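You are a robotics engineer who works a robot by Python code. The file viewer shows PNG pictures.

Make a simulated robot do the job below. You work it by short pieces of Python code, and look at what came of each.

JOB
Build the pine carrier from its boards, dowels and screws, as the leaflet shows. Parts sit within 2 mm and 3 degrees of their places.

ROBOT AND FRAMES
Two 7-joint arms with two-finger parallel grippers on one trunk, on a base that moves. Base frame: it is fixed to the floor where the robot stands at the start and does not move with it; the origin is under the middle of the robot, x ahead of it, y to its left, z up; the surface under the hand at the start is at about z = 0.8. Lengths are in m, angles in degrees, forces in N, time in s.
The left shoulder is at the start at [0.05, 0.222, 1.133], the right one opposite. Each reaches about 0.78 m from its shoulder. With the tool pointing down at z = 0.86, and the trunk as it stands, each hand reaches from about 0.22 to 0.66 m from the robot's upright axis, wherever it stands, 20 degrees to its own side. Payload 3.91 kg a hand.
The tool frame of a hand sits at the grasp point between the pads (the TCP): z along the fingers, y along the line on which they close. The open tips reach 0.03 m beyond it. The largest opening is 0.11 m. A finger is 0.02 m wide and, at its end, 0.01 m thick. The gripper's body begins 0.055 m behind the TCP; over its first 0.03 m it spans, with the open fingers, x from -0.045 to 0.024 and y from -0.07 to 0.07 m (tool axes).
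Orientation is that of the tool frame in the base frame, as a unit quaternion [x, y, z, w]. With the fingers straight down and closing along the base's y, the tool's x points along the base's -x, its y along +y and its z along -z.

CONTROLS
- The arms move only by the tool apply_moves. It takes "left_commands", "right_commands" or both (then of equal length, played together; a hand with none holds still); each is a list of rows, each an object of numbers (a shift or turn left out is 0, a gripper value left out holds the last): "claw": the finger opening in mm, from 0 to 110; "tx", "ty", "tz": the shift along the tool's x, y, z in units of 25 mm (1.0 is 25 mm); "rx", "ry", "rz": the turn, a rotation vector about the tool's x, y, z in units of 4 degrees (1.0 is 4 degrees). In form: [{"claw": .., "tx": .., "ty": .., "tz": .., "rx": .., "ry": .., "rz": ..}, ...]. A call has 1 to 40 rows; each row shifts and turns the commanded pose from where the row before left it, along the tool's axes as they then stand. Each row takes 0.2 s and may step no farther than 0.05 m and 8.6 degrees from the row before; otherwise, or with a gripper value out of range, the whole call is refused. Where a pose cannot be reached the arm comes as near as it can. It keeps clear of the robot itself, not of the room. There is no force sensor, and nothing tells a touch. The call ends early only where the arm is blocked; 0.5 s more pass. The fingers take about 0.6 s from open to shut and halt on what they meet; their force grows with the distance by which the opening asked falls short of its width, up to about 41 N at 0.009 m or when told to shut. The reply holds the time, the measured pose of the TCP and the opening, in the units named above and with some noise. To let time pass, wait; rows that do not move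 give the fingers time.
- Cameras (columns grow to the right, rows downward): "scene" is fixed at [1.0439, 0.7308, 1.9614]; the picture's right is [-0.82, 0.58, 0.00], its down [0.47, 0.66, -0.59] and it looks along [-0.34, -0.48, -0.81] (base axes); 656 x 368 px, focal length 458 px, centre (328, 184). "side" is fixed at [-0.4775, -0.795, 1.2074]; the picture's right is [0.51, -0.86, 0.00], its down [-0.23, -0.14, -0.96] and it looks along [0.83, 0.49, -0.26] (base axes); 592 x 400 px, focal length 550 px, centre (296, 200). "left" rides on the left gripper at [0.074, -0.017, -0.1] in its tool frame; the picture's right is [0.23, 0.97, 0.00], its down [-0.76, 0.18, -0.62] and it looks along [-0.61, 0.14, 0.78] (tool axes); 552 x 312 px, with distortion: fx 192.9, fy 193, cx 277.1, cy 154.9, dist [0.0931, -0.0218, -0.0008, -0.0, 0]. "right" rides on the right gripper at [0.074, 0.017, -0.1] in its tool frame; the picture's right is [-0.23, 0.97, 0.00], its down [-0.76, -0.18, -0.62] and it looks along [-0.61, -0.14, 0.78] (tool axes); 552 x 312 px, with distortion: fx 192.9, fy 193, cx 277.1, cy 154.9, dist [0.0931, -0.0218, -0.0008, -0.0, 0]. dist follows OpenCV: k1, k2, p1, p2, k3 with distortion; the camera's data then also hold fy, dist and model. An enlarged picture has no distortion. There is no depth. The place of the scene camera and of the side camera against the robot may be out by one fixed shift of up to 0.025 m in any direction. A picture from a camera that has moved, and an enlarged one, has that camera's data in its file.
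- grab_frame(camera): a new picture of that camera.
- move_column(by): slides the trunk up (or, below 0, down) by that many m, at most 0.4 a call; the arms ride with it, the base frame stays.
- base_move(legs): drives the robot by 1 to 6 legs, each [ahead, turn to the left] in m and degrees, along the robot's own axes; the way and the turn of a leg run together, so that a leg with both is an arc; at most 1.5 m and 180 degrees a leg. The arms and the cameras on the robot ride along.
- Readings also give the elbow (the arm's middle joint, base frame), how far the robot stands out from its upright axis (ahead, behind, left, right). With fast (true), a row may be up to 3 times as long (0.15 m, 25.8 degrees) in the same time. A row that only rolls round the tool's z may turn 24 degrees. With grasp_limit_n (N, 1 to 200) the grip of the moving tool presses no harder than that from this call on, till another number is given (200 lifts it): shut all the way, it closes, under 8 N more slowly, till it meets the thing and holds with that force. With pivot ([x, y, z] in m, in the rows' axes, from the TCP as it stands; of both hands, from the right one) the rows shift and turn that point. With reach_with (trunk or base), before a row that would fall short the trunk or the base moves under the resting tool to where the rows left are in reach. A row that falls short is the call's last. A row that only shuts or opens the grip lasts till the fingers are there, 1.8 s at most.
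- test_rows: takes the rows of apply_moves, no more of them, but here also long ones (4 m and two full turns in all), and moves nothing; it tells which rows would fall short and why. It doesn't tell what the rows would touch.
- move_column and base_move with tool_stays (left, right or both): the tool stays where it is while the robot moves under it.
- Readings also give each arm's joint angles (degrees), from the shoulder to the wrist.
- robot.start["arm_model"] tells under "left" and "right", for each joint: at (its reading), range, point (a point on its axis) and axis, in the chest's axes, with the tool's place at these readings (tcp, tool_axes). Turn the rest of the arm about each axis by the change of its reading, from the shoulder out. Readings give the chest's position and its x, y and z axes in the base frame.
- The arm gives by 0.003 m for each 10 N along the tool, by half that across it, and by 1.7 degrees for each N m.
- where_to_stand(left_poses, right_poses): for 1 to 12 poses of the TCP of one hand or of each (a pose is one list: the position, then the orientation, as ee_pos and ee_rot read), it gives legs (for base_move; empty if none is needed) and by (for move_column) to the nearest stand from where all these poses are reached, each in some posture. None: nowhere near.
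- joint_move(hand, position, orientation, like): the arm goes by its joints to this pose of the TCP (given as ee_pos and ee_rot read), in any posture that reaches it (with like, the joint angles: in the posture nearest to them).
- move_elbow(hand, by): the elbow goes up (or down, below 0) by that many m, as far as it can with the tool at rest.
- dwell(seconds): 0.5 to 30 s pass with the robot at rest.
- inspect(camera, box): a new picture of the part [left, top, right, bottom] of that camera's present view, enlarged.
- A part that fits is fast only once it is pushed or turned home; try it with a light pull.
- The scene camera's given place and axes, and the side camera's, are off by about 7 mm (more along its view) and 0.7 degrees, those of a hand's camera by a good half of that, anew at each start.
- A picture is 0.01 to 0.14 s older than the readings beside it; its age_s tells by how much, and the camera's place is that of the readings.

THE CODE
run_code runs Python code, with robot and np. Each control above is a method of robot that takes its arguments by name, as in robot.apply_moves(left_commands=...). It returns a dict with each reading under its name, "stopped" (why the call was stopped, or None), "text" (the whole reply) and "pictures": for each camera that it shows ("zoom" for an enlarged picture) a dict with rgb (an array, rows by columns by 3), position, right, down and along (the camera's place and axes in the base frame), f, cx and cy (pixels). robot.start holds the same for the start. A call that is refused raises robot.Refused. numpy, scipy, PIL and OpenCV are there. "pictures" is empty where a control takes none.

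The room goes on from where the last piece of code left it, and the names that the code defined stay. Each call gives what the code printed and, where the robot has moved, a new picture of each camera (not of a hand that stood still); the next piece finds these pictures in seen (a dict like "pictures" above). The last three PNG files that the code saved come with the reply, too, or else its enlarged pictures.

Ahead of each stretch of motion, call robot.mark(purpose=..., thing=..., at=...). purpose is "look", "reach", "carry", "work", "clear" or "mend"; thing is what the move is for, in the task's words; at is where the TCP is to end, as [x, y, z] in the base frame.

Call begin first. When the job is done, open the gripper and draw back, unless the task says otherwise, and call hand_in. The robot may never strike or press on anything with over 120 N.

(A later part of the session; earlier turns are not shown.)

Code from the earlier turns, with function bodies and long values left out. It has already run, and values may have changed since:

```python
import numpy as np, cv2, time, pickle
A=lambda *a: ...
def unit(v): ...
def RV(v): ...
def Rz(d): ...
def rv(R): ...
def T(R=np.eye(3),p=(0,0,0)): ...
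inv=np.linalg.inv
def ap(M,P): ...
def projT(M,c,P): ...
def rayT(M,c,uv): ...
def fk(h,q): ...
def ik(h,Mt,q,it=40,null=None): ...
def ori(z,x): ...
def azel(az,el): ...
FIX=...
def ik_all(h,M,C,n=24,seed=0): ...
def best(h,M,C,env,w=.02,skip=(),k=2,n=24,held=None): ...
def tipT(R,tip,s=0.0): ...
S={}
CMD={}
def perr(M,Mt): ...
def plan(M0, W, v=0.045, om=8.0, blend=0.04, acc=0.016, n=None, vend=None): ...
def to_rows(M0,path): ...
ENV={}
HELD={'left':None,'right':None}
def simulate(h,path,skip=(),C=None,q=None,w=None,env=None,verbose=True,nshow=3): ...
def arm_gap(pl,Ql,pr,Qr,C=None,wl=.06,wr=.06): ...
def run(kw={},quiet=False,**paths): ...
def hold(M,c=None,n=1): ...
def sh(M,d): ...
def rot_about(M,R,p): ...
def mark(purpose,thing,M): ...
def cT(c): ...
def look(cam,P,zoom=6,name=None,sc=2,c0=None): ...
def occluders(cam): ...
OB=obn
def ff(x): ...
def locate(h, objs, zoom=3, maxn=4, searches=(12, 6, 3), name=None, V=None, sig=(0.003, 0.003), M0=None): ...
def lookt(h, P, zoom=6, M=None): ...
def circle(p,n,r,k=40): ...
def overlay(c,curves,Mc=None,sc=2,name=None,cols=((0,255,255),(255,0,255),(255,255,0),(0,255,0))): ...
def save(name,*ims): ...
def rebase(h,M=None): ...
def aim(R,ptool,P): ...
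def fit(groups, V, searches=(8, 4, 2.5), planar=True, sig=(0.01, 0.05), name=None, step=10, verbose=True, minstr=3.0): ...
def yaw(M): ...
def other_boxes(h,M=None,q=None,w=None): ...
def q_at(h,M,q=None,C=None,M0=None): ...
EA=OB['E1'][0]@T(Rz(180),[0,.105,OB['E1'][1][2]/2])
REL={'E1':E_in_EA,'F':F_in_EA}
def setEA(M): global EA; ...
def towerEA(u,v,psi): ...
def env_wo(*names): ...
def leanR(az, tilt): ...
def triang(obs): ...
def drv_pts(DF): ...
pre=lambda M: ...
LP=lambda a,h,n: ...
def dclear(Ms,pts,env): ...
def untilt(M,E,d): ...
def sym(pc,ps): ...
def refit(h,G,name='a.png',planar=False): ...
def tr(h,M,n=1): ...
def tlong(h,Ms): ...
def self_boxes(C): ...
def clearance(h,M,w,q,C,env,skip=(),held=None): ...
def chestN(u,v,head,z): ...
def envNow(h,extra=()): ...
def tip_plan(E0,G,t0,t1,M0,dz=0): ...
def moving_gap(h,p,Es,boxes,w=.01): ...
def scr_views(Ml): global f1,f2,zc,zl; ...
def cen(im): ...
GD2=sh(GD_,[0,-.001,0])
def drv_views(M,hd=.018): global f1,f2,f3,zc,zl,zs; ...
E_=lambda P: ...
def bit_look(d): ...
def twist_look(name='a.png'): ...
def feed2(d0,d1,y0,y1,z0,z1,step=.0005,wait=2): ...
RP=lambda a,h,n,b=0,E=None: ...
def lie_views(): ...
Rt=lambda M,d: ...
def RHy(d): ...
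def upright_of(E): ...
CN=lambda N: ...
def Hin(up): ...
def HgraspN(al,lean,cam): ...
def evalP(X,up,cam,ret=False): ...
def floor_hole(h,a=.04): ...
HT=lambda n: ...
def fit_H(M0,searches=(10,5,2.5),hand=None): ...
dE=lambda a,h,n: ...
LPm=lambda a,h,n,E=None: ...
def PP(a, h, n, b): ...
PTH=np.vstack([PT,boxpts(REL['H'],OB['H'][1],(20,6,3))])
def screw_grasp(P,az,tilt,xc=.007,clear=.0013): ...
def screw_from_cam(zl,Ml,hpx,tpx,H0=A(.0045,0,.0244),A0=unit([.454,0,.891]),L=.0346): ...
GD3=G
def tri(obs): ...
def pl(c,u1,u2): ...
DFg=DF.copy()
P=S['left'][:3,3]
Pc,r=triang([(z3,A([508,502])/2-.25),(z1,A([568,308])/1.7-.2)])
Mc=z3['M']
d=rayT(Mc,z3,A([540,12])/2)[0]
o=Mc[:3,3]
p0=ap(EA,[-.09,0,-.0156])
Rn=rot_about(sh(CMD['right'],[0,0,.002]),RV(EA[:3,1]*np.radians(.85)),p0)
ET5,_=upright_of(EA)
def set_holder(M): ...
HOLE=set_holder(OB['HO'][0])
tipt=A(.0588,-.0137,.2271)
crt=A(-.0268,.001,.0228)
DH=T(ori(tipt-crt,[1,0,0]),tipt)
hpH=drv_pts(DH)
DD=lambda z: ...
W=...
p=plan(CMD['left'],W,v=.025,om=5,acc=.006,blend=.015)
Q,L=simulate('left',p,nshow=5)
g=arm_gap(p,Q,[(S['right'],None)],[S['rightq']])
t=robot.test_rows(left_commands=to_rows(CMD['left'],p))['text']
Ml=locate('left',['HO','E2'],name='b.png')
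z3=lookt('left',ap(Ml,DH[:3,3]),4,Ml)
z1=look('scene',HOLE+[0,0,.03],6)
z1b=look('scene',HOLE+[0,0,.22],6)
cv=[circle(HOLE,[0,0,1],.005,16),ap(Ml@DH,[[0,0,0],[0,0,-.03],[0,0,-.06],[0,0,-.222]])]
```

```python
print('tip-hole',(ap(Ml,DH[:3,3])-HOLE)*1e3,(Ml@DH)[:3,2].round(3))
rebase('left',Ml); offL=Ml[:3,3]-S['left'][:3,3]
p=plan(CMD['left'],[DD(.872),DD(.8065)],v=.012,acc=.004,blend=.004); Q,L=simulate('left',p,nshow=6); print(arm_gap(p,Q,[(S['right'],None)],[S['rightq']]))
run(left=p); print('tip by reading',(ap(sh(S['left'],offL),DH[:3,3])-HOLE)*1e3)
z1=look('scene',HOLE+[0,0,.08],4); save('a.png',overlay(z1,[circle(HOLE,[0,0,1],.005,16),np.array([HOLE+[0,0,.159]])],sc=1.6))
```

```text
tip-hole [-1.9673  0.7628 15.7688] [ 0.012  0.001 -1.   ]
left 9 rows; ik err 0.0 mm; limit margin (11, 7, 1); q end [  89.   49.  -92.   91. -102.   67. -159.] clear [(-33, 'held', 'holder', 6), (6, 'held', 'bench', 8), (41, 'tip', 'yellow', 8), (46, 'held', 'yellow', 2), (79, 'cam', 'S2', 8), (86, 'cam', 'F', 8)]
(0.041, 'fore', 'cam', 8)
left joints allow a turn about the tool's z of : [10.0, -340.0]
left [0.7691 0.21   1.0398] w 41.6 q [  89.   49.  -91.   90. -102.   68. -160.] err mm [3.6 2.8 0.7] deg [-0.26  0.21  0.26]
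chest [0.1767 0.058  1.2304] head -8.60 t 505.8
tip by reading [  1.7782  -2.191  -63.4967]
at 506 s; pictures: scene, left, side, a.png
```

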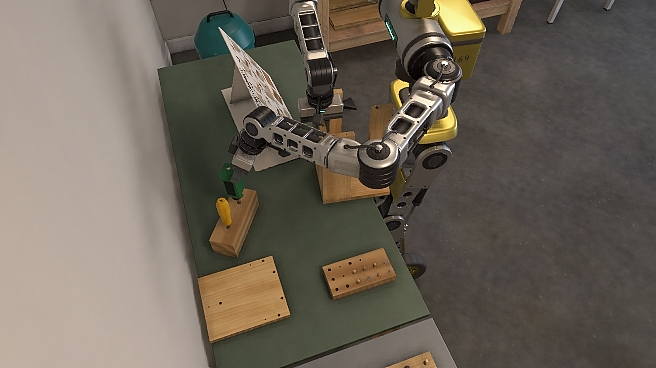

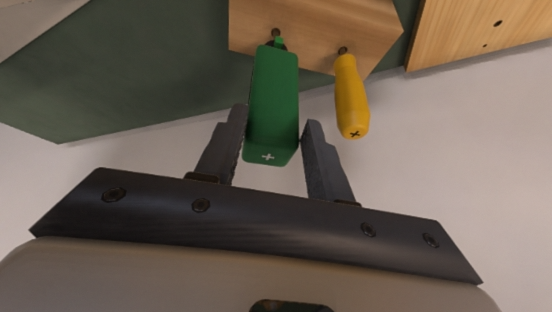

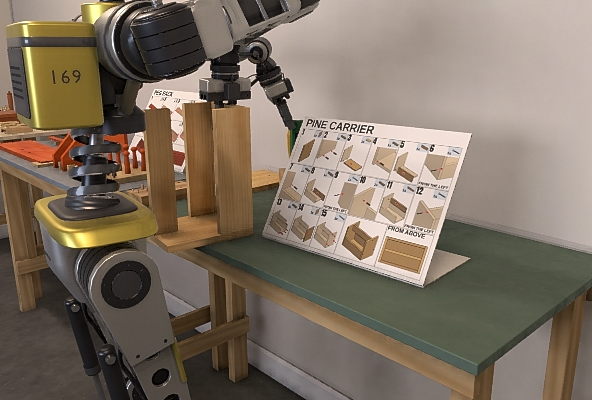

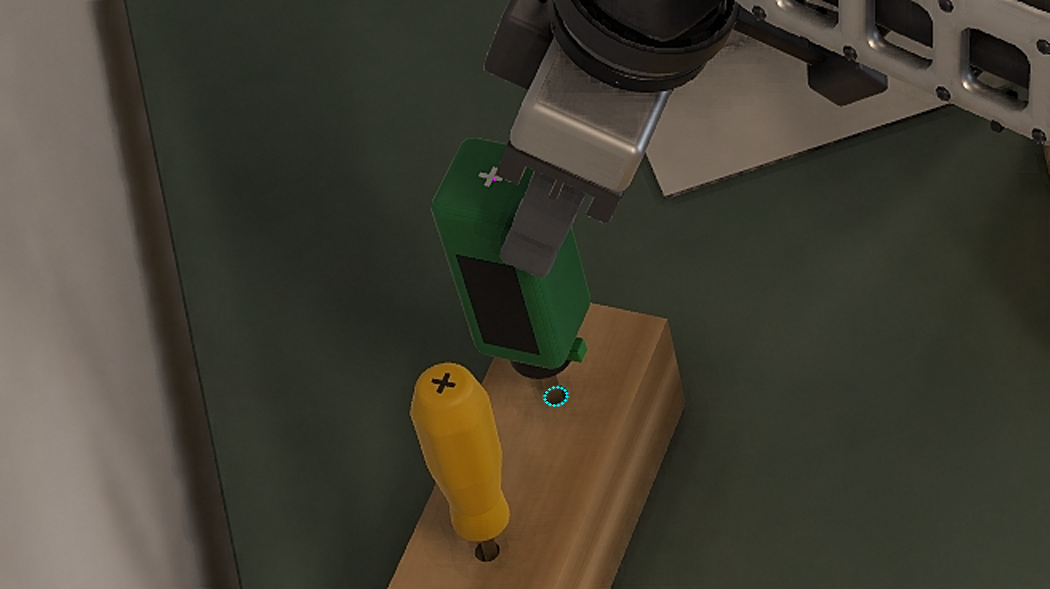

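```python
HO1=OB['HO'][0].copy(); V=[look('scene',HO1[:3,3],5)]; V[0]['occ']=occluders('scene'); fit([['HO']],V,searches=(6,3)); HO1=OB['HO'][0].copy(); set_holder(HO1); ENV['driver']=FIX['driver']; HELD['left']=None
HO0=T(p=[.880,.165,.8344]); th=-yaw(HO1); Rm=Rz(th)[:2,:2]; icr=np.linalg.solve(np.eye(2)-Rm,HO0[:2,3]-Rm@HO1[:2,3]); print(icr,th)
HOf=lambda f:rot_about(HO1,Rz(th*f),[*icr,0])
def pushT(Hm,tl,back=0,y=-.03): return Hm@aim(leanR(180,tl),[-.01,0,.03],[-.035-back,y,.8045+.02*np.sin(np.radians(tl))-.8344])
def frame_env(E): return {k:(E@REL[k],OB[k][1]) for k in REL}
for shift in (0,.06,.12):
  E=ET5@T(p=[-shift,0,0]); MR=E@inv(ET5)@CMD['right']; qR=q_at('right',MR)
  env={k:v for k,v in ENV.items() if k not in list(REL)+['holder','driver','yellow','bench']}; env.update(frame_env(E)); env.update(other_boxes('left',MR,qR))
  for tl in (35,45):
    o=[]
    for f in (0,.5,1):
        b=best('left',pushT(HOf(f),tl),S['C'],env,w=.09,k=1,n=30); o.append([(q.astype(int).tolist(),c) for s,q,c,e in b])
    print(shift,tl,o)
```

```text
fit ['HO'] moved mm [0.03 0.1  0.  ] deg [0.   0.   0.01] n 94 sd [0.  0.1 0.  0.  0.  0.7]
   med px 0.20, share within 1 px 0.99
[0.9501 0.2986] 33.48932892125821
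0 35 [[([29, 41, -41, 82, 50, -49, -1], (0.0619, 'fore', 'S2'))], [([76, 35, -116, 77, 43, -32, 69], (0.0353, 'fore', 'S2'))], [([68, 22, -100, 59, 43, -47, 72], (-0.0059, 'upper', 'other8'))]]
0 45 [[([21, 41, -36, 84, 49, -37, -5], (0.0519, 'body', 'E2'))], [([68, 39, -109, 81, 17, -33, 86], (0.0226, 'fore', 'S2'))], [([69, 22, -109, 65, 26, -45, 94], (-0.0037, 'fore', 'S2'))]]
0.06 35 [[([29, 41, -41, 82, 50, -49, -1], (0.063, 'body', 'E2'))], [([52, 38, -77, 77, 38, -45, 46], (0.0755, 'fore', 'S2'))], [([68, 22, -100, 59, 43, -47, 72], (0.0485, 'upper', 'other8'))]]
0.06 45 [[([21, 41, -36, 84, 49, -37, -5], (0.0519, 'body', 'E2'))], [([44, 39, -72, 81, 20, -39, 55], (0.0609, 'fore', 'S2'))], [([69, 22, -109, 65, 26, -45, 94], (0.0405, 'fore', 'S2'))]]
0.12 35 [[([29, 41, -41, 82, 50, -49, -1], (0.063, 'body', 'E2'))], [([52, 38, -77, 77, 38, -45, 46], (0.1005, 'body', 'plate'))], [([68, 22, -100, 59, 43, -47, 72], (0.0618, 'wrist', 'sheet'))]]
0.12 45 [[([21, 41, -36, 84, 49, -37, -5], (0.0519, 'body', 'E2'))], [([44, 39, -72, 81, 20, -39, 55], (0.0975, 'body', 'plate'))], [([61, 24, -93, 65, 20, -48, 83], (0.0561, 'wrist', 'sheet'))]]
at 506 s; pictures: 1503_zoom.png
```

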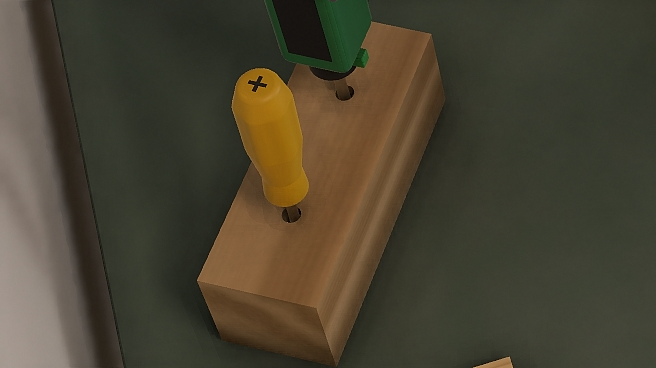

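```python
GRc=inv(ET5)@CMD['right']; ES=ET5@T(p=[-.09,.004,0])
pR=plan(CMD['right'],[sh(CMD['right'],[0,0,.012]),sh(ES@GRc,[0,0,.012]),sh(ES@GRc,[0,0,-.001])],v=.02,acc=.006,blend=.006,vend=.004)
QR,_=simulate('right',pR,env=env_wo(*REL),nshow=3); print(dclear([m@inv(GRc) for m,c in pR],PTH,{k:v for k,v in envNow('right').items() if not k.startswith('other')}))
envP={k:v for k,v in ENV.items() if k not in REL}; envP.update(frame_env(ES)); envP.update(other_boxes('left',pR[-1][0],QR[-1]))
Mo=CMD['left'].copy(); Bk=sh(Mo@T(p=[0,0,-.02]),azel(146.5,0)*.03); P0=pushT(HO1,35,.012)
WL=[Bk,sh(P0,azel(146.5,0)*.03+A(0,0,.09)),sh(P0,azel(146.5,0)*.01+A(0,0,.01)),P0]
pL=plan(Mo,WL,blend=.015,v=.035,vend=.008); pP=plan(P0,[pushT(HOf(f),35) for f in np.linspace(0,1,12)],v=.01,om=3,acc=.004,blend=.002)
QL,L=simulate('left',pL,w=.09,env=envP,nshow=6); print(np.degrees(QL).round()[::2])
QP,L=simulate('left',pP,w=.09,q=QL[-1],env={k:v for k,v in envP.items() if k not in('holder','driver','yellow')},nshow=6); print(np.degrees(QP).round()[::3])
print('to tools',clearance('left',pushT(HO1,35),.09,None,S['C'],{k:ENV[k] for k in('holder','driver','yellow')})[:3])
pL2=hold(Mo,90,3)+pL; QL2=[S['leftq']]*3+QL; print(arm_gap(pL2,QL2,pR,QR,wl=.09),len(pL2),len(pR))
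print(robot.test_rows(left_commands=to_rows(CMD['left'],pL2+pP))['text'])
```

```text
right 9 rows; ik err 0.0 mm; limit margin (10, 2, 0); q end [ 110.    3. -107.  104.  -74.   66.    6.] clear [(105, 'body', 'sheet', 8), (146, 'body', 'gusset', 8), (151, 'body', 'chest', 7)]
[(9, 'plate'), (11, 'sheet'), (22, 'torso'), (36, 'chest')]
left 10 rows; ik err 0.0 mm; limit margin (14, 7, 0); q end [  64.   52.  -99.   85. -122.   26. -154.] clear [(4, 'tip', 'bench', 9), (12, 'tip', 'holder', 9), (22, 'tip', 'driver', 0), (33, 'tip', 'yellow', 0), (41, 'box', 'driver', 9), (54, 'finger', 'yellow', 9)]
[[  90.   51.  -91.   95. -102.   68. -158.]
 [  85.   60.  -93.  103. -107.   59. -157.]
 [  75.   64.  -96.  103. -115.   42. -156.]
 [  68.   59.  -98.   95. -121.   31. -154.]
 [  64.   54.  -99.   87. -122.   27. -154.]]
left 16 rows; ik err 0.0 mm; limit margin (16, 7, 1); q end [  62.   22.  -88.   59. -143.   50. -114.] clear [(4, 'tip', 'bench', 0), (61, 'body', 'E2', 0), (62, 'wrist', 'sheet', 15), (72, 'body', 'plate', 13), (72, 'fore', 'S2', 15), (81, 'upper', 'other8', 15)]
[[  64.   52.  -99.   84. -121.   26. -155.]
 [  63.   47.  -96.   82. -128.   31. -144.]
 [  61.   42.  -92.   80. -137.   38. -132.]
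 [  61.   35.  -90.   75. -141.   44. -123.]
 [  61.   28.  -89.   67. -143.   48. -117.]
 [  62.   22.  -88.   59. -143.   50. -114.]]
to tools [(-0.0, 'tip', 'holder'), (0.0293, 'box', 'driver'), (0.0443, 'finger', 'yellow')]
(0.042, 'fore', 'cam', 0) 13 9
every row is in reach
at 506 s; pictures: scene, side
```

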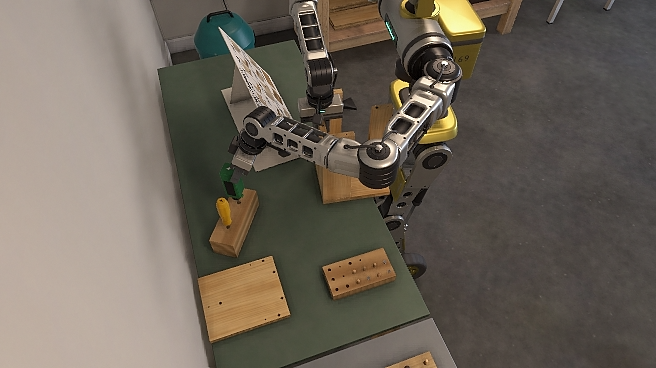

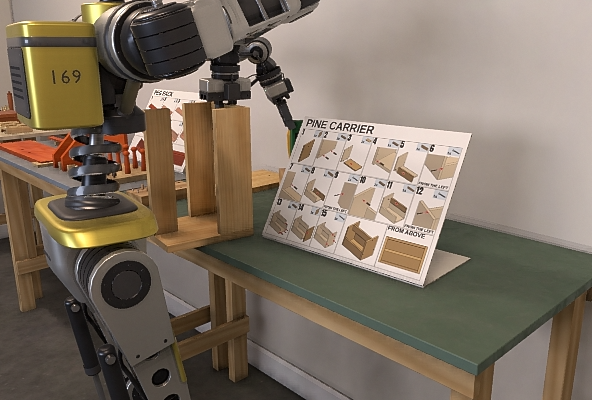

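```python
def pushT(Hm,tl,back=0,y=-.03): return Hm@aim(leanR(180,tl),[-.01,0,.03],[-.035-back,y,.807+.02*np.sin(np.radians(tl))-.8344])
ES=ET5@T(p=[-.09,.006,0]); GRr=inv(ET5)@S['right']
pR=plan(CMD['right'],[sh(CMD['right']@T(),ET5[:3,1]*.002+A(0,0,.012)),sh(ES@GRc,[0,0,.012]),sh(ES@GRc,[0,0,-.001])],v=.02,acc=.006,blend=.006,vend=.004)
P0=pushT(HO1,35,.012); WL=[Bk,sh(P0,azel(146.5,0)*.03+A(0,0,.09)),sh(P0,azel(146.5,0)*.01+A(0,0,.01)),P0]
pL=hold(Mo,90,4)+plan(Mo,WL,blend=.015,v=.035,vend=.008)
mark('mend','tool holder',P0)
run(left=pL,right=pR)
refit('right',GRr,name=None); print(perr(EA,ES))
Ml=locate('left',['HO','E2']); print('L true-cmd',perr(Ml,P0))
```

```text
left joints allow a turn about the tool's z of : [80.0, -360.0]
right joints allow a turn about the tool's z of : [190.0, -180.0]
left [0.7422 0.2418 0.8386] w 89.5 q [  64.   53.  -99.   85. -120.   26. -156.] err mm [1.2 1.  1.3] deg [-0.69  0.4   0.22]
right [0.5088 0.0765 1.0516] w 15.9 q [ 111.    3. -107.  104.  -72.   66.    6.] err mm [ 1.1 -0.3  3.6] deg [-0.18  0.19 -0.28]
chest [0.1761 0.0582 1.2308] head -8.59 t 509.0
fit ['E1', 'F', 'S1', 'S2', 'H'] moved mm [-1.02 -1.38  0.01] deg [ 0.1  -0.38 -0.04] n 467 sd [0.1 0.2 0.1 0.6 0.4 0.3]
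   med px 0.40, share within 1 px 0.72
   End A centre [0.4104 0.0752 0.8168] a [0.167 0.986 0.009] n [-0.002 -0.009  1.   ] psi -99.59
corners [[0.4989, -0.0309, 0.8004], [0.5289, 0.1466, 0.802], [0.3757, -0.01, 0.8004], [0.4057, 0.1674, 0.802]]
(array([-0.9954,  1.2604,  1.4211]), array([ 0.4953, -0.1044, -0.2852]))
locate left seen-read mm [ 2.43 -1.72 -1.29] deg [ 0.19 -0.04  0.03] n 155 med 0.08 sd [0.45 0.14 0.15 0.99 0.65 0.82]
L true-cmd (array([ 3.6565, -0.7326, -0.0024]), array([-0.4936,  0.3595,  0.2534]))
at 509 s; pictures: scene, right, left, side, 1509_zoom.png, 1511_zoom.png, 1512_zoom.png
```

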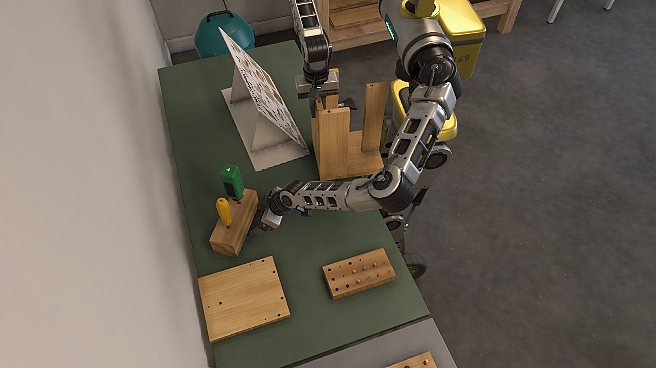

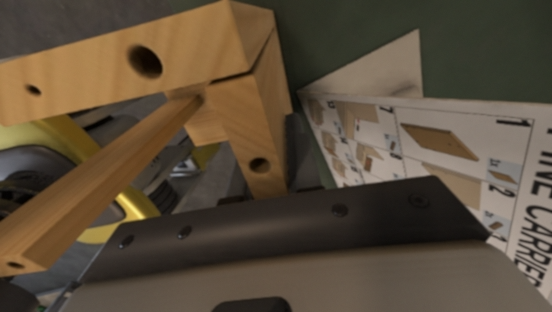

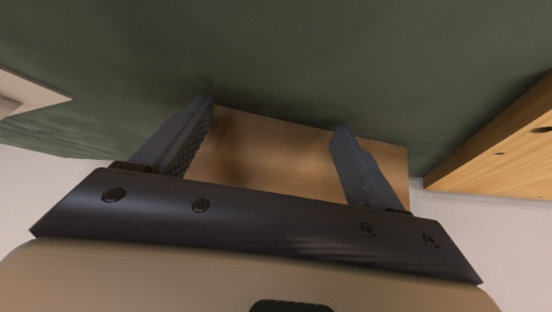

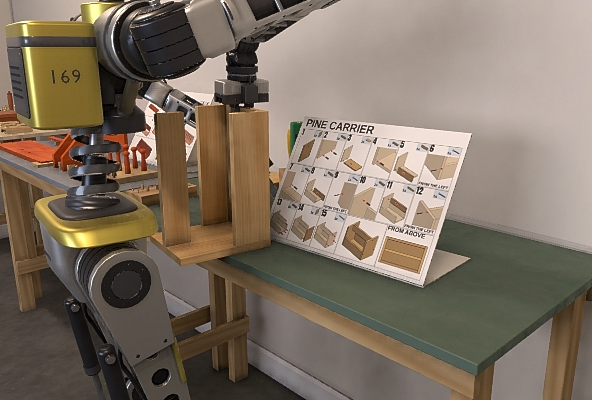

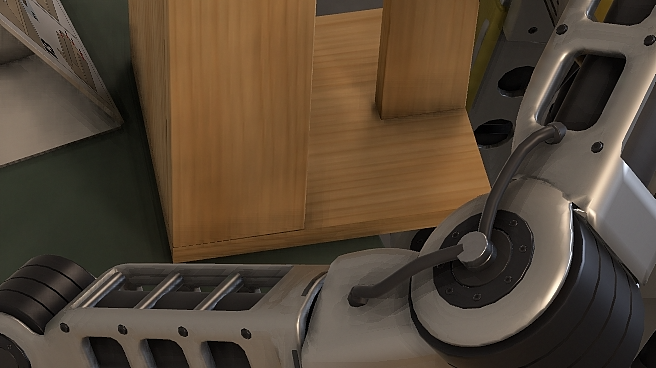

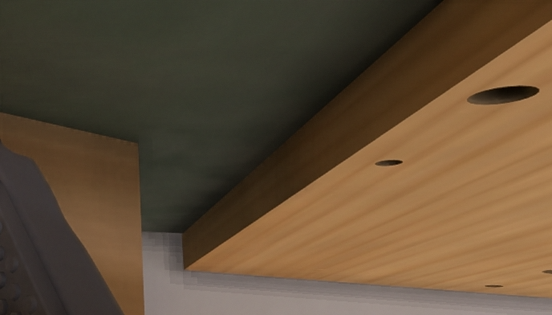

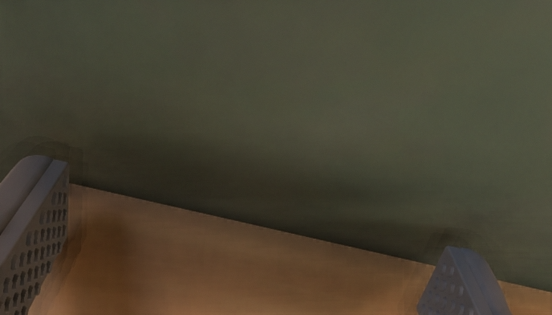

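```python
rebase('left',Ml)
def holder_look(M):
    OB['HO']=(M,OB['HO'][1]); V=[look('scene',M[:3,3],5)]; V[0]['occ']=occluders('scene'); fit([['HO']],V,searches=(25,10,4,2.5),name='a.png'); set_holder(OB['HO'][0]); ENV['driver']=FIX['driver']; print('holder',OB['HO'][0][:3,3],yaw(OB['HO'][0])); return OB['HO'][0]
pP=plan(CMD['left'],[pushT(HOf(f),35,0,-.027) for f in np.linspace(0,.4,6)],v=.008,om=3,acc=.004,blend=.002)
mark('mend','tool holder',pushT(HO0,35))
run(left=pP); Hm=holder_look(HOf(.4))
```

```text
left joints allow a turn about the tool's z of : [90.0, -360.0]
left [0.7685 0.1943 0.8379] w 89.5 q [  61.   42.  -92.   80. -137.   39. -131.] err mm [-3.8  1.7  0.6] deg [ 0.26  0.1  -0.18]
chest [0.1774 0.059  1.2311] head -8.59 t 511.3
fit ['HO'] moved mm [ 2.47 14.85  0.  ] deg [ 0.   0.  -0.4] n 60 sd [0.1 0.1 0.  0.  0.  0.9]
   med px 0.15, share within 1 px 0.98
holder [0.8408 0.2121 0.8344] -20.493955263802327
at 511 s; pictures: scene, left, side, a.png
```

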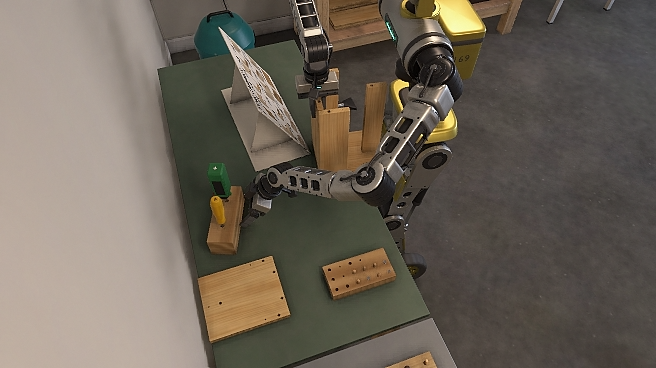

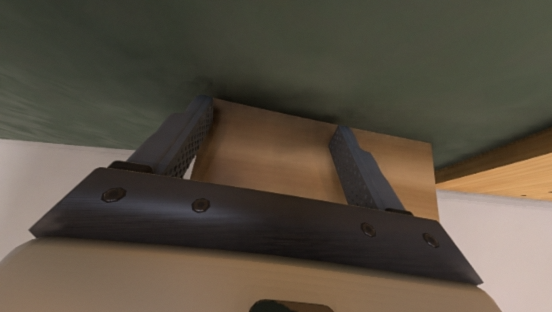

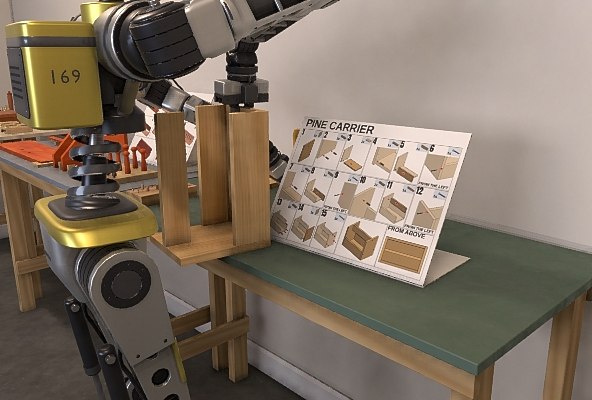

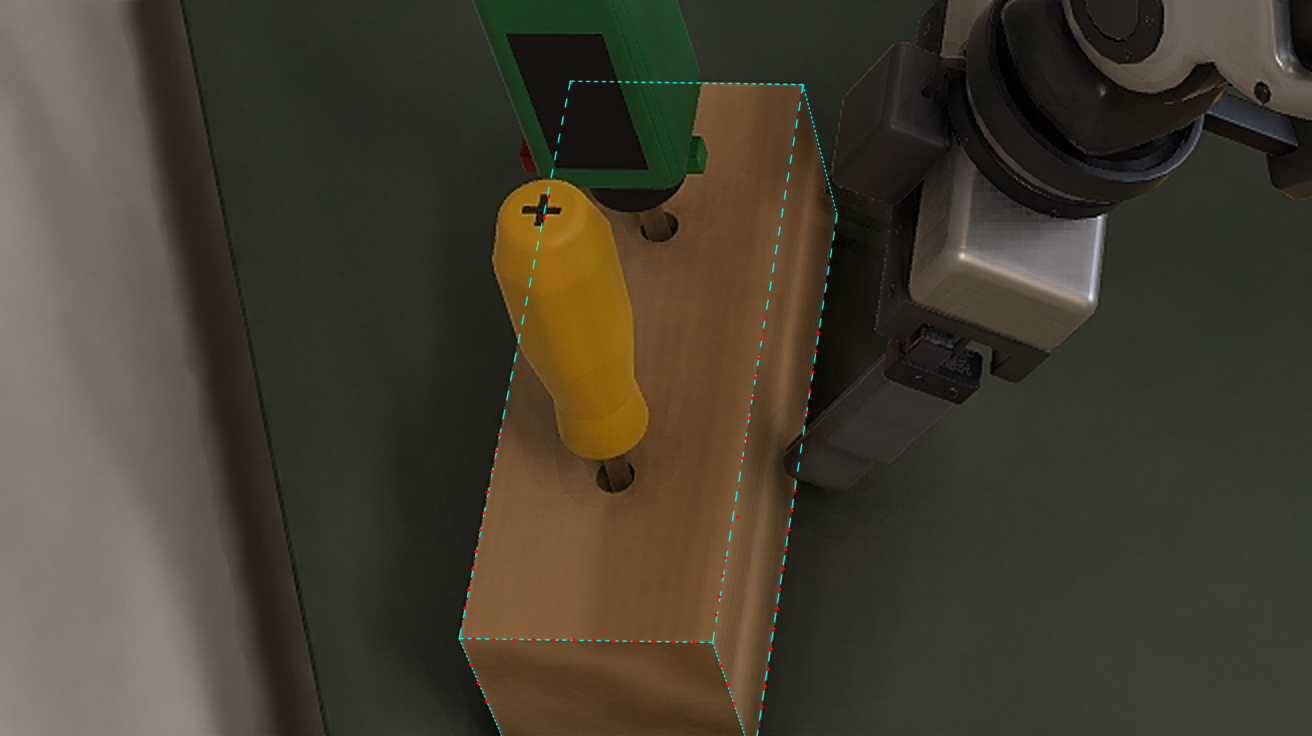

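```python
Hm=Hm.copy(); Ht=T(p=[.8805,.205,.8344]); y0=ap(inv(Hm),CMD['left'][:3,3])[1]; print('hand y on the face',y0)
def Hmix(f): return T(Rz(yaw(Hm)*(1-f)),Hm[:3,3]*(1-f)+Ht[:3,3]*f)
W=[pushT(Hmix(f),35,0,y0+(-.03-y0)*min(1,f*2.5)) for f in np.linspace(0,1,9)[1:]]
pP=plan(CMD['left'],W,v=.008,om=3,acc=.004,blend=.002); Q,L=simulate('left',pP,env=env_wo('holder','driver','yellow'),nshow=4)
run(left=pP); Hm=holder_look(Ht)
```

```text
hand y on the face -0.04219789638672633
left 8 rows; ik err 0.0 mm; limit margin (22, 5, 7); q end [  61.   28.  -87.   64. -142.   49. -115.] clear [(7, 'tip', 'bench', 0), (96, 'wrist', 'sheet', 7), (97, 'body', 'plate', 6), (99, 'body', 'E2', 0)]
left joints allow a turn about the tool's z of : [90.0, -310.0]
left [0.8157 0.177  0.8383] w 89.5 q [  61.   29.  -87.   65. -142.   49. -115.] err mm [-4.4  2.   1. ] deg [ 0.16  0.09 -0.42]
chest [0.1775 0.0589 1.2311] head -8.60 t 513.3
fit ['HO'] moved mm [-3.48 -1.24  0.  ] deg [ 0.  -0.  -0.6] n 84 sd [0.  0.1 0.  0.  0.  0.6]
   med px 0.15, share within 1 px 0.99
holder [0.877  0.2038 0.8344] -0.6007985954963024
at 513 s; pictures: scene, left, side, a.png
```

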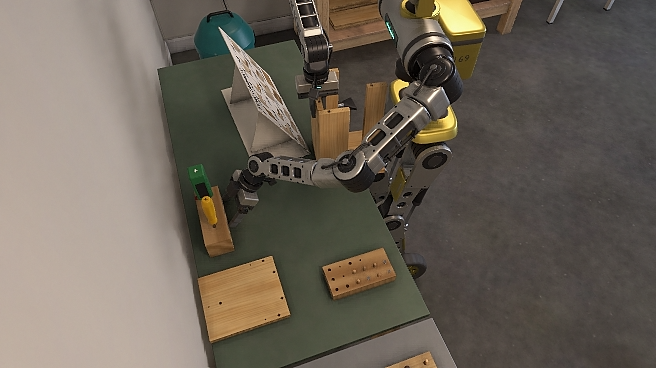

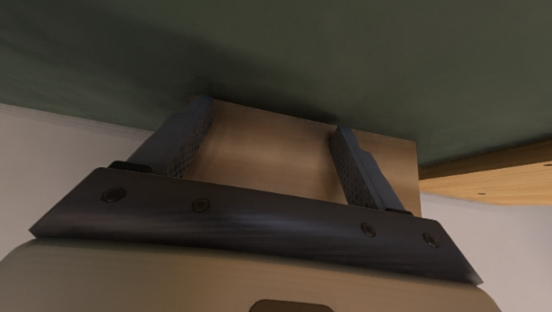

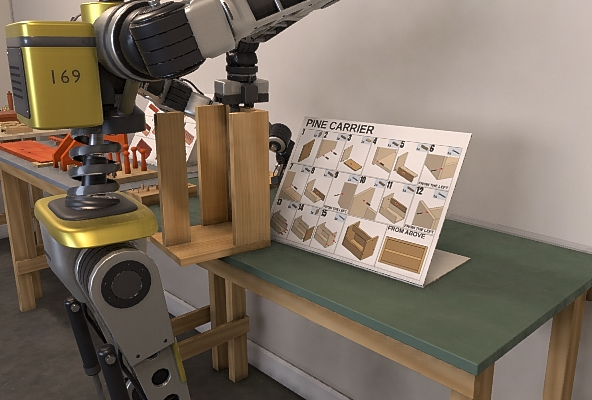

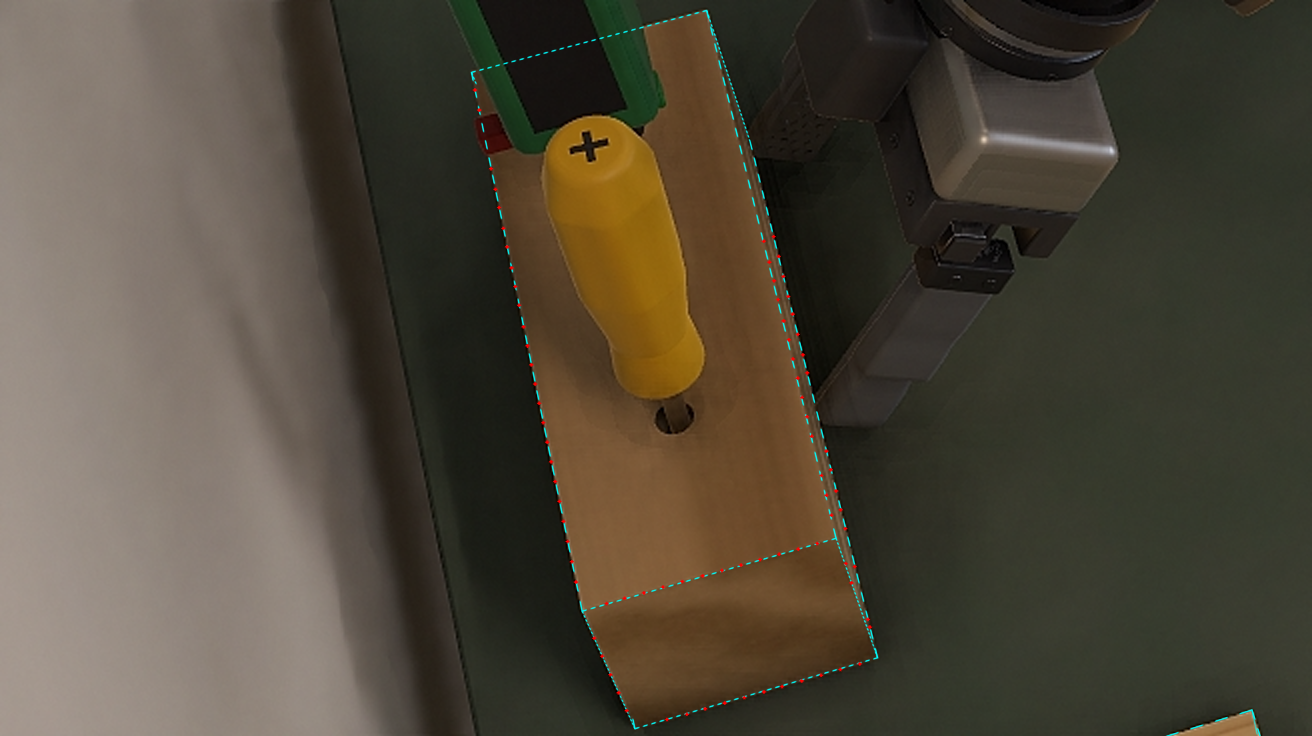

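```python
Hm=Hm.copy(); ENV.update({k:OB[k] for k in REL})
def endT(vface,gap=0): return aim(leanR(180,45),[.011,-(.035+.017),.008],[Hm[0,3]+.002,vface+gap,.853])
v0=Hm[1,3]+.095; A0=endT(v0,.012); print(A0[:3,3],A0[:3,1])
C0=CMD['left'].copy(); W=[sh(C0,[-.02,.01,.005]),(T(A0[:3,:3],[.80,A0[1,3]-.02,.866]),70),sh(A0,[-.03,.003,0]),A0]
p=plan(C0,W,blend=.012,v=.03,vend=.008); p2=plan(A0,[endT(v0-.039)],v=.008,acc=.004)
Q,L=simulate('left',p,nshow=5); Q2,L2=simulate('left',p2,q=Q[-1],w=.07,env=env_wo('holder','driver','yellow'),nshow=3); print(clearance('left',endT(v0),.07,None,S['C'],{k:ENV[k] for k in('holder','driver','yellow')})[:3])
t=robot.test_rows(left_commands=to_rows(C0,p+p2))['text']; print(t); assert 'every' in t and L[0][0]>.002
mark('mend','tool holder',endT(v0-.039))
run(left=p)
Ml=locate('left',['HO','E2']); print('L true-cmd',perr(Ml,A0))
```

```text
[0.8811 0.3628 0.8664] [0. 1. 0.]
left 11 rows; ik err 0.0 mm; limit margin (12, 5, 5); q end [  65.   42.  -93.   51. -126.   23. -135.] clear [(6, 'tip', 'holder', 6), (8, 'finger', 'holder', 7), (10, 'tip', 'bench', 0), (19, 'tip', 'E2', 5), (29, 'body', 'yellow', 10)]
left 8 rows; ik err 0.0 mm; limit margin (28, 5, 7); q end [  65.   39.  -91.   54. -136.   29. -125.] clear [(23, 'tip', 'E2', 0), (38, 'tip', 'bench', 0), (76, 'tip', 'wall', 0)]
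[(-0.0001, 'finger', 'holder'), (0.0173, 'body', 'yellow'), (0.0966, 'body', 'driver')]
every row is in reach
left joints allow a turn about the tool's z of : [90.0, -360.0]
left [0.8763 0.3644 0.8686] w 69.7 q [  65.   44.  -92.   53. -127.   23. -135.] err mm [-4.9  1.7  2.2] deg [ 0.07 -0.14 -0.23]
chest [0.1777 0.0588 1.2311] head -8.60 t 516.7
locate left seen-read mm [ 0.37 -2.6  -1.32] deg [-0.01 -0.2  -0.07] n 222 med 0.09 sd [0.05 0.02 0.01 0.17 0.38 0.49]
L true-cmd (array([-4.5069, -0.9372,  0.8451]), array([ 0.0559, -0.3439, -0.297 ]))
at 517 s; pictures: scene, left, side, 1523_zoom.png, 1524_zoom.png, 1525_zoom.png
```

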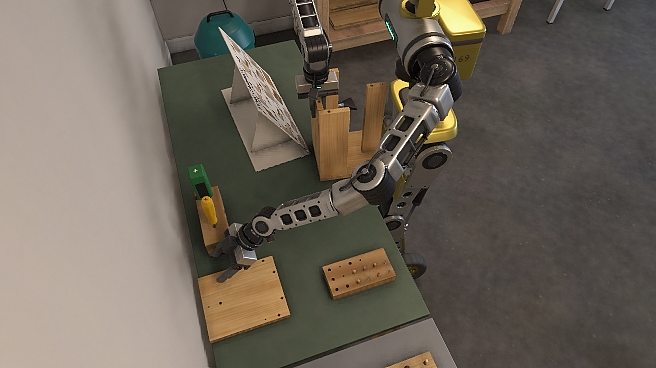

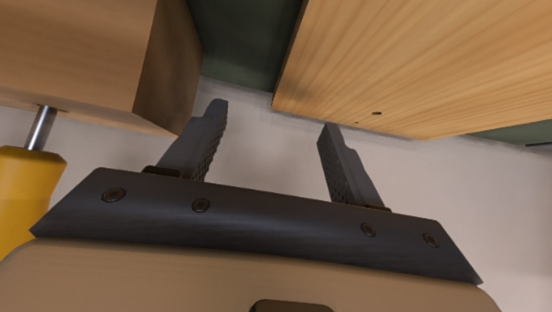

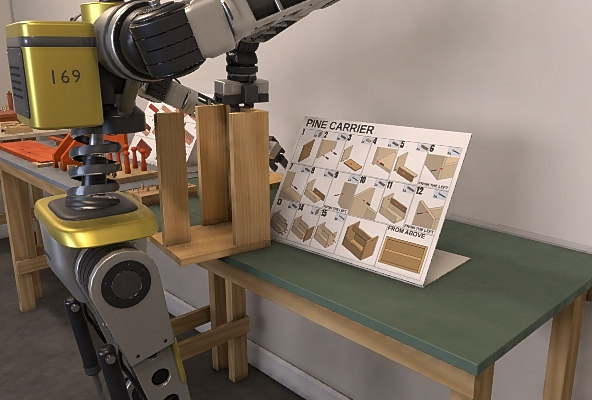

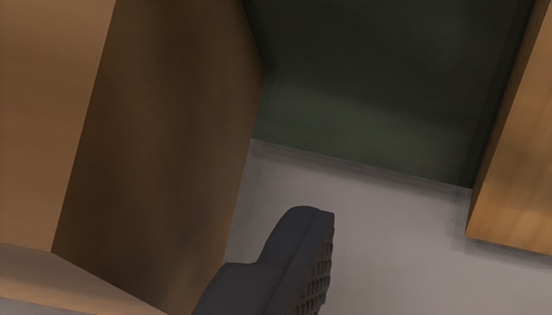

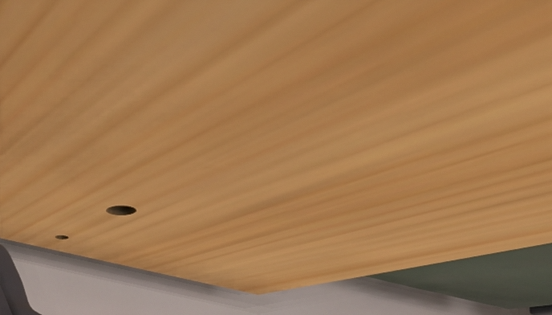

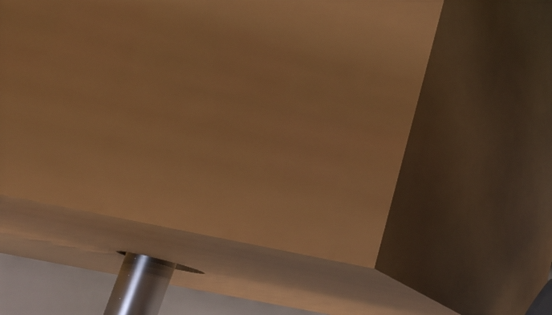

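```python
rebase('left',Ml)
p2=plan(CMD['left'],[sh(endT(v0,.003),[-.001,0,0]),sh(endT(v0-.039),[-.001,0,0])],v=.008,acc=.004,blend=.003)
run(left=p2); Hm=holder_look(sh(Hm,[0,-.039,0])).copy()
```

```text
left joints allow a turn about the tool's z of : [90.0, -340.0]
left [0.8801 0.3196 0.8661] w 69.1 q [  65.   39.  -91.   53. -135.   28. -127.] err mm [-0.   7.8 -0.3] deg [0.11 0.27 0.44]
chest [0.1774 0.059  1.2311] head -8.59 t 518.4
fit ['HO'] moved mm [1.21 7.28 0.  ] deg [-0.    0.    0.76] n 40 sd [0.  0.2 0.  0.  0.  0.6]
   med px 0.06, share within 1 px 0.88
holder [0.8782 0.172  0.8344] 0.1546845872090295
at 518 s; pictures: scene, left, side, a.png
```

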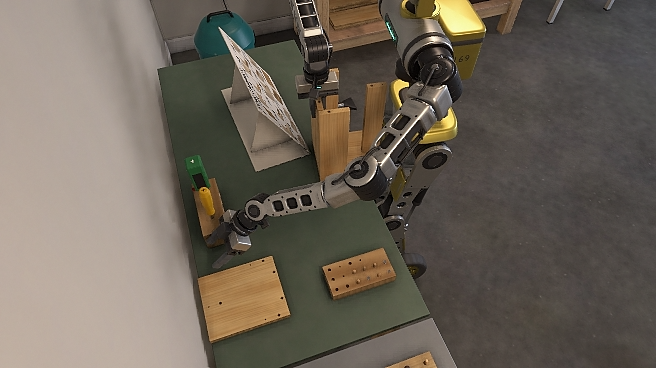

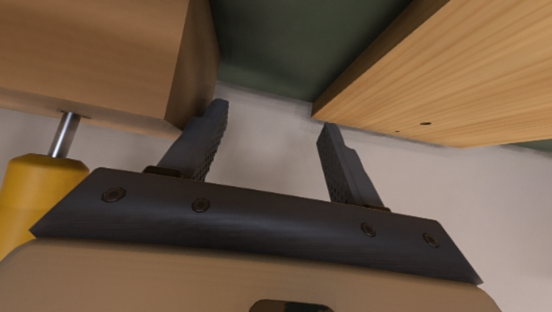

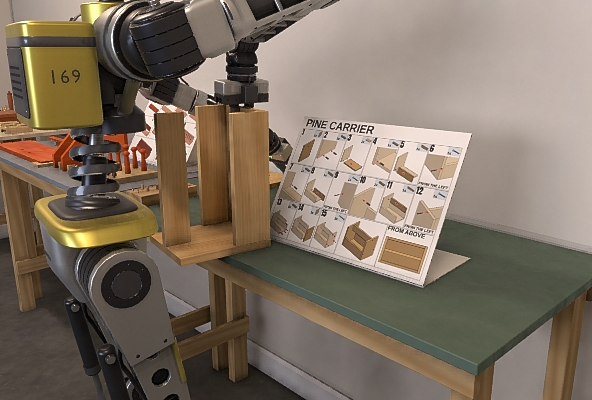

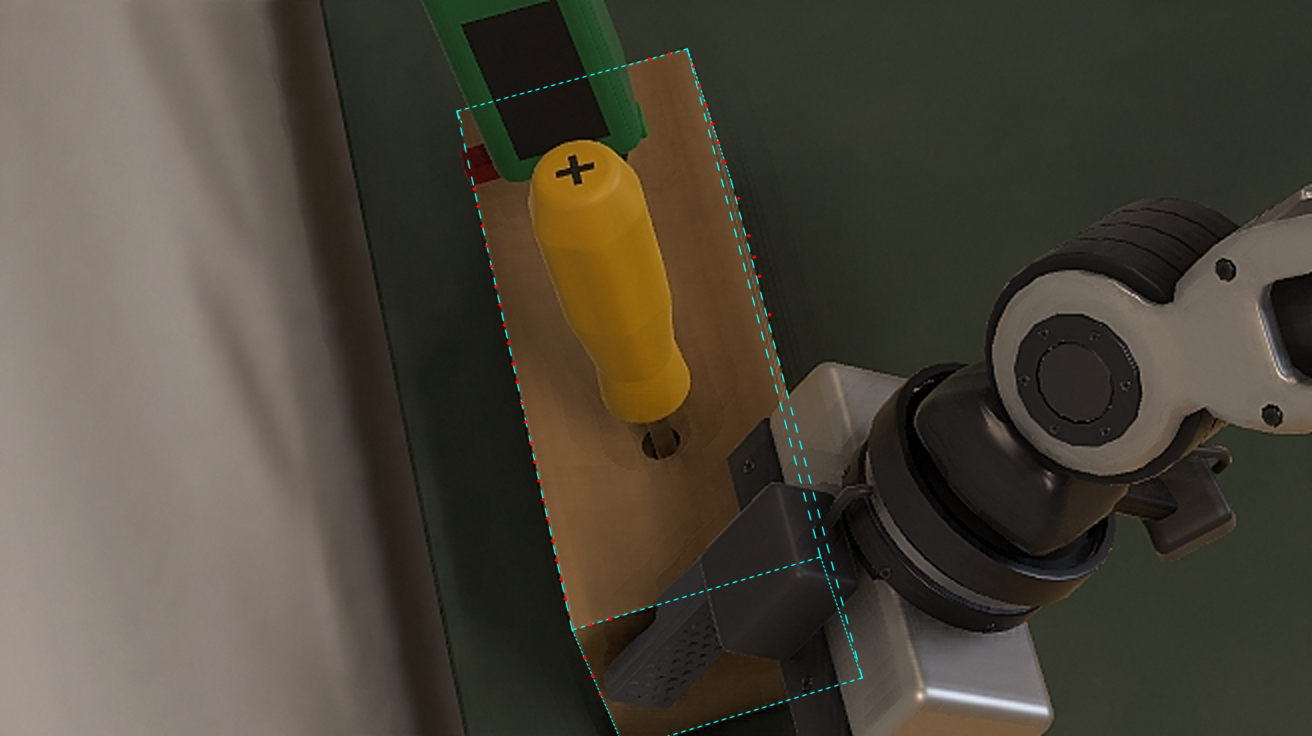

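```python
DW=[(0,.165),(-.082,.028),(-.04,.008),(.04,.008),(.082,.028)]; SC=[(0,.196),(-.082,.064),(.082,.064)]
def vert(az): return ori([0,0,-1],azel(az,0))
def brief(h,M,env,**kw):
    b=best(h,M,kw.pop('C',S['C']),env,k=1,n=kw.pop('n',20),**kw)
    return None if not b else (round(float(b[0][0]),3),b[0][1].astype(int).tolist())
for uc in (.525,.55):
    E=towerEA(uc,.142,270); env=env_wo(*REL); env.update(frame_env(E)); print('== uc',uc)
    qR=q_at('right',E@GRc); print('R carry',np.degrees(qR).round(),np.round(ik('right',inv(S['C'])@E@GRc,qR)[1],4))
    for a,h_ in DW: print('dowel',(a,h_),brief('left',tipT(vert(270),ap(E,[a,h_,.31])),env))
    for a,h_ in SC:
        print('drv',(a,h_),[(az,brief('left',T(ori([0,0,-1],azel(az,0)),ap(E,[a,h_,.32]))@inv(DFg),env,w=.042,n=12)) for az in (90,135,180)])
    for x in (1,-1): print('R place',x,brief('right',E@T(ori([1,0,0],[0,x,0]),[-.075,.108,.31]),env))
```

```text
== uc 0.525
R carry [ 101.  -18. -105.   59.  -69.   76.  -26.] 0.0
dowel (0, 0.165) (0.021, [113, 44, -86, 134, -64, 93, 10])
dowel (-0.082, 0.028) (0.05, [126, 22, -114, 97, -57, 79, -17])
dowel (-0.04, 0.008) (0.05, [126, 28, -115, 98, -60, 81, -22])
dowel (0.04, 0.008) (0.037, [111, 46, -95, 105, -73, 96, -23])
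dowel (0.082, 0.028) (0.042, [119, 54, -103, 111, -71, 94, -26])
drv (0, 0.196) [(90, (0.037, [118, 56, -60, 125, 137, -91, 6])), (135, (0.025, [119, 46, -50, 132, -56, 102, -117])), (180, (-0.009, [150, 39, -82, 129, 128, -99, 101]))]
drv (-0.082, 0.064) [(90, (0.05, [114, 37, -72, 99, 121, -90, -8])), (135, (0.05, [129, 36, -84, 109, 111, -84, 42])), (180, (0.042, [139, 24, -94, 105, 109, -94, 88]))]
drv (0.082, 0.064) [(90, (0.048, [145, 63, -109, 103, 138, -91, -35])), (135, (0.036, [123, 65, -74, 116, 115, -97, 24])), (180, (0.035, [153, 55, -106, 120, 111, -95, 70]))]
R place 1 (0.04, [88, 38, -109, 115, 29, 26, 137])
R place -1 (0.04, [88, 39, -109, 115, 29, 26, -43])
== uc 0.55
R carry [ 100.  -21. -105.   48.  -68.   79.  -32.] 0.0
dowel (0, 0.165) (0.03, [114, 44, -89, 129, -66, 93, 5])
dowel (-0.082, 0.028) (0.045, [110, 24, -96, 91, -71, 92, -15])
dowel (-0.04, 0.008) (0.05, [123, 27, -115, 91, -61, 82, -25])
dowel (0.04, 0.008) (0.043, [121, 42, -110, 98, 113, -88, 151])
dowel (0.082, 0.028) (0.046, [123, 51, -111, 105, 111, -90, 149])
drv (0, 0.196) [(90, (0.044, [117, 55, -62, 122, 134, -92, 2])), (135, (0.03, [139, 54, -77, 129, -54, 89, -131])), (180, (0.015, [148, 39, -84, 127, 124, -100, 98]))]
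drv (-0.082, 0.064) [(90, (0.049, [113, 36, -73, 94, 120, -91, -13])), (135, (0.05, [127, 36, -85, 105, 110, -84, 38])), (180, (0.043, [137, 24, -95, 101, 107, -94, 84]))]
drv (0.082, 0.064) [(90, (0.046, [139, 60, -105, 98, 136, -92, -37])), (135, (0.04, [124, 63, -78, 112, 113, -95, 20])), (180, (0.029, [156, 52, -114, 116, 111, -90, 66]))]
R place 1 (0.041, [89, 36, -110, 109, 29, 30, 140])
R place -1 (0.041, [88, 36, -109, 109, 27, 30, -39])
at 518 s; pictures: none, as the robot has not moved
```

```python
ETn=towerEA(.54,.142,270); env=env_wo(*REL); env.update(frame_env(ETn)); env['EB']=(ETn@T(p=[0,.105,.298]),A(.18,.21,.036))
GDn=sh(GD3,[0,.007,0]); e2={k:v for k,v in env.items() if k not in('driver','yellow')}
for q in sorted(ik_all('left',GDn,S['C'],40),key=lambda q:q[2]):
    if q[5]>0: print(np.degrees(q).round(),clearance('left',GDn,.062,q,S['C'],e2)[0],ap(S['C'],fk('left',q)[1][3]).round(2))
GRc=inv(EA)@CMD['right']; Elev=upright_of(EA)[0]
E1_=sh(Elev,[0,0,.016]); E2_=sh(Elev@T(p=[.105,0,0]),[0,0,.018]); E3_=sh(T(Rz(3)@E2_[:3,:3],E2_[:3,3]),[.05,.004,0]); 
W=[E1_@GRc,E2_@GRc,E3_@GRc,sh(ETn,[0,0,.016])@GRc,sh(ETn@GRc,[0,0,.0])]
pR=plan(CMD['right'],W,v=.025,acc=.007,blend=.01,vend=.004); Es=[m@inv(GRc) for m,c in pR]
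print(dclear(Es,PTH,{k:v for k,v in envNow('right').items() if not k.startswith('other')})); QR,_=simulate('right',pR,env=env_wo(*REL)); print(robot.test_rows(right_commands=to_rows(CMD['right'],pR))['text'])
```

```text
[  92.   15. -118.   49.  -91.   51. -131.] (0.0193, 'fore', 'EB') [0.56 0.29 1.23]
[  87.   17. -105.   49. -103.   56. -132.] (0.0093, 'fore', 'EB') [0.56 0.3  1.21]
[  86.   17. -102.   49. -105.   58. -132.] (0.007, 'fore', 'EB') [0.56 0.3  1.21]
[  86.   17. -102.   49. -105.   58. -132.] (0.0069, 'fore', 'EB') [0.56 0.3  1.21]
[  84.   18.  -95.   49. -110.   60. -133.] (0.002, 'fore', 'EB') [0.56 0.3  1.2 ]
[  74.   17.  -73.   49. -128.   68. -138.] (-0.0213, 'fore', 'EB') [0.55 0.3  1.16]
[  65.   11.  -46.   49. -149.   75. -146.] (-0.0491, 'fore', 'EB') [0.54 0.27 1.12]
[(13, 'sheet'), (15, 'plate'), (17, 'torso'), (30, 'chest')]
right 14 rows; ik err 0.0 mm; limit margin (3, 2, 13); q end [ 100.  -20. -106.   52.  -69.   78.  -30.] clear [(80, 'box', 'sheet', 13), (110, 'body', 'sheet', 0), (146, 'elbow', 'chest', 7)]
every row is in reach
at 519 s; pictures: scene, side
```

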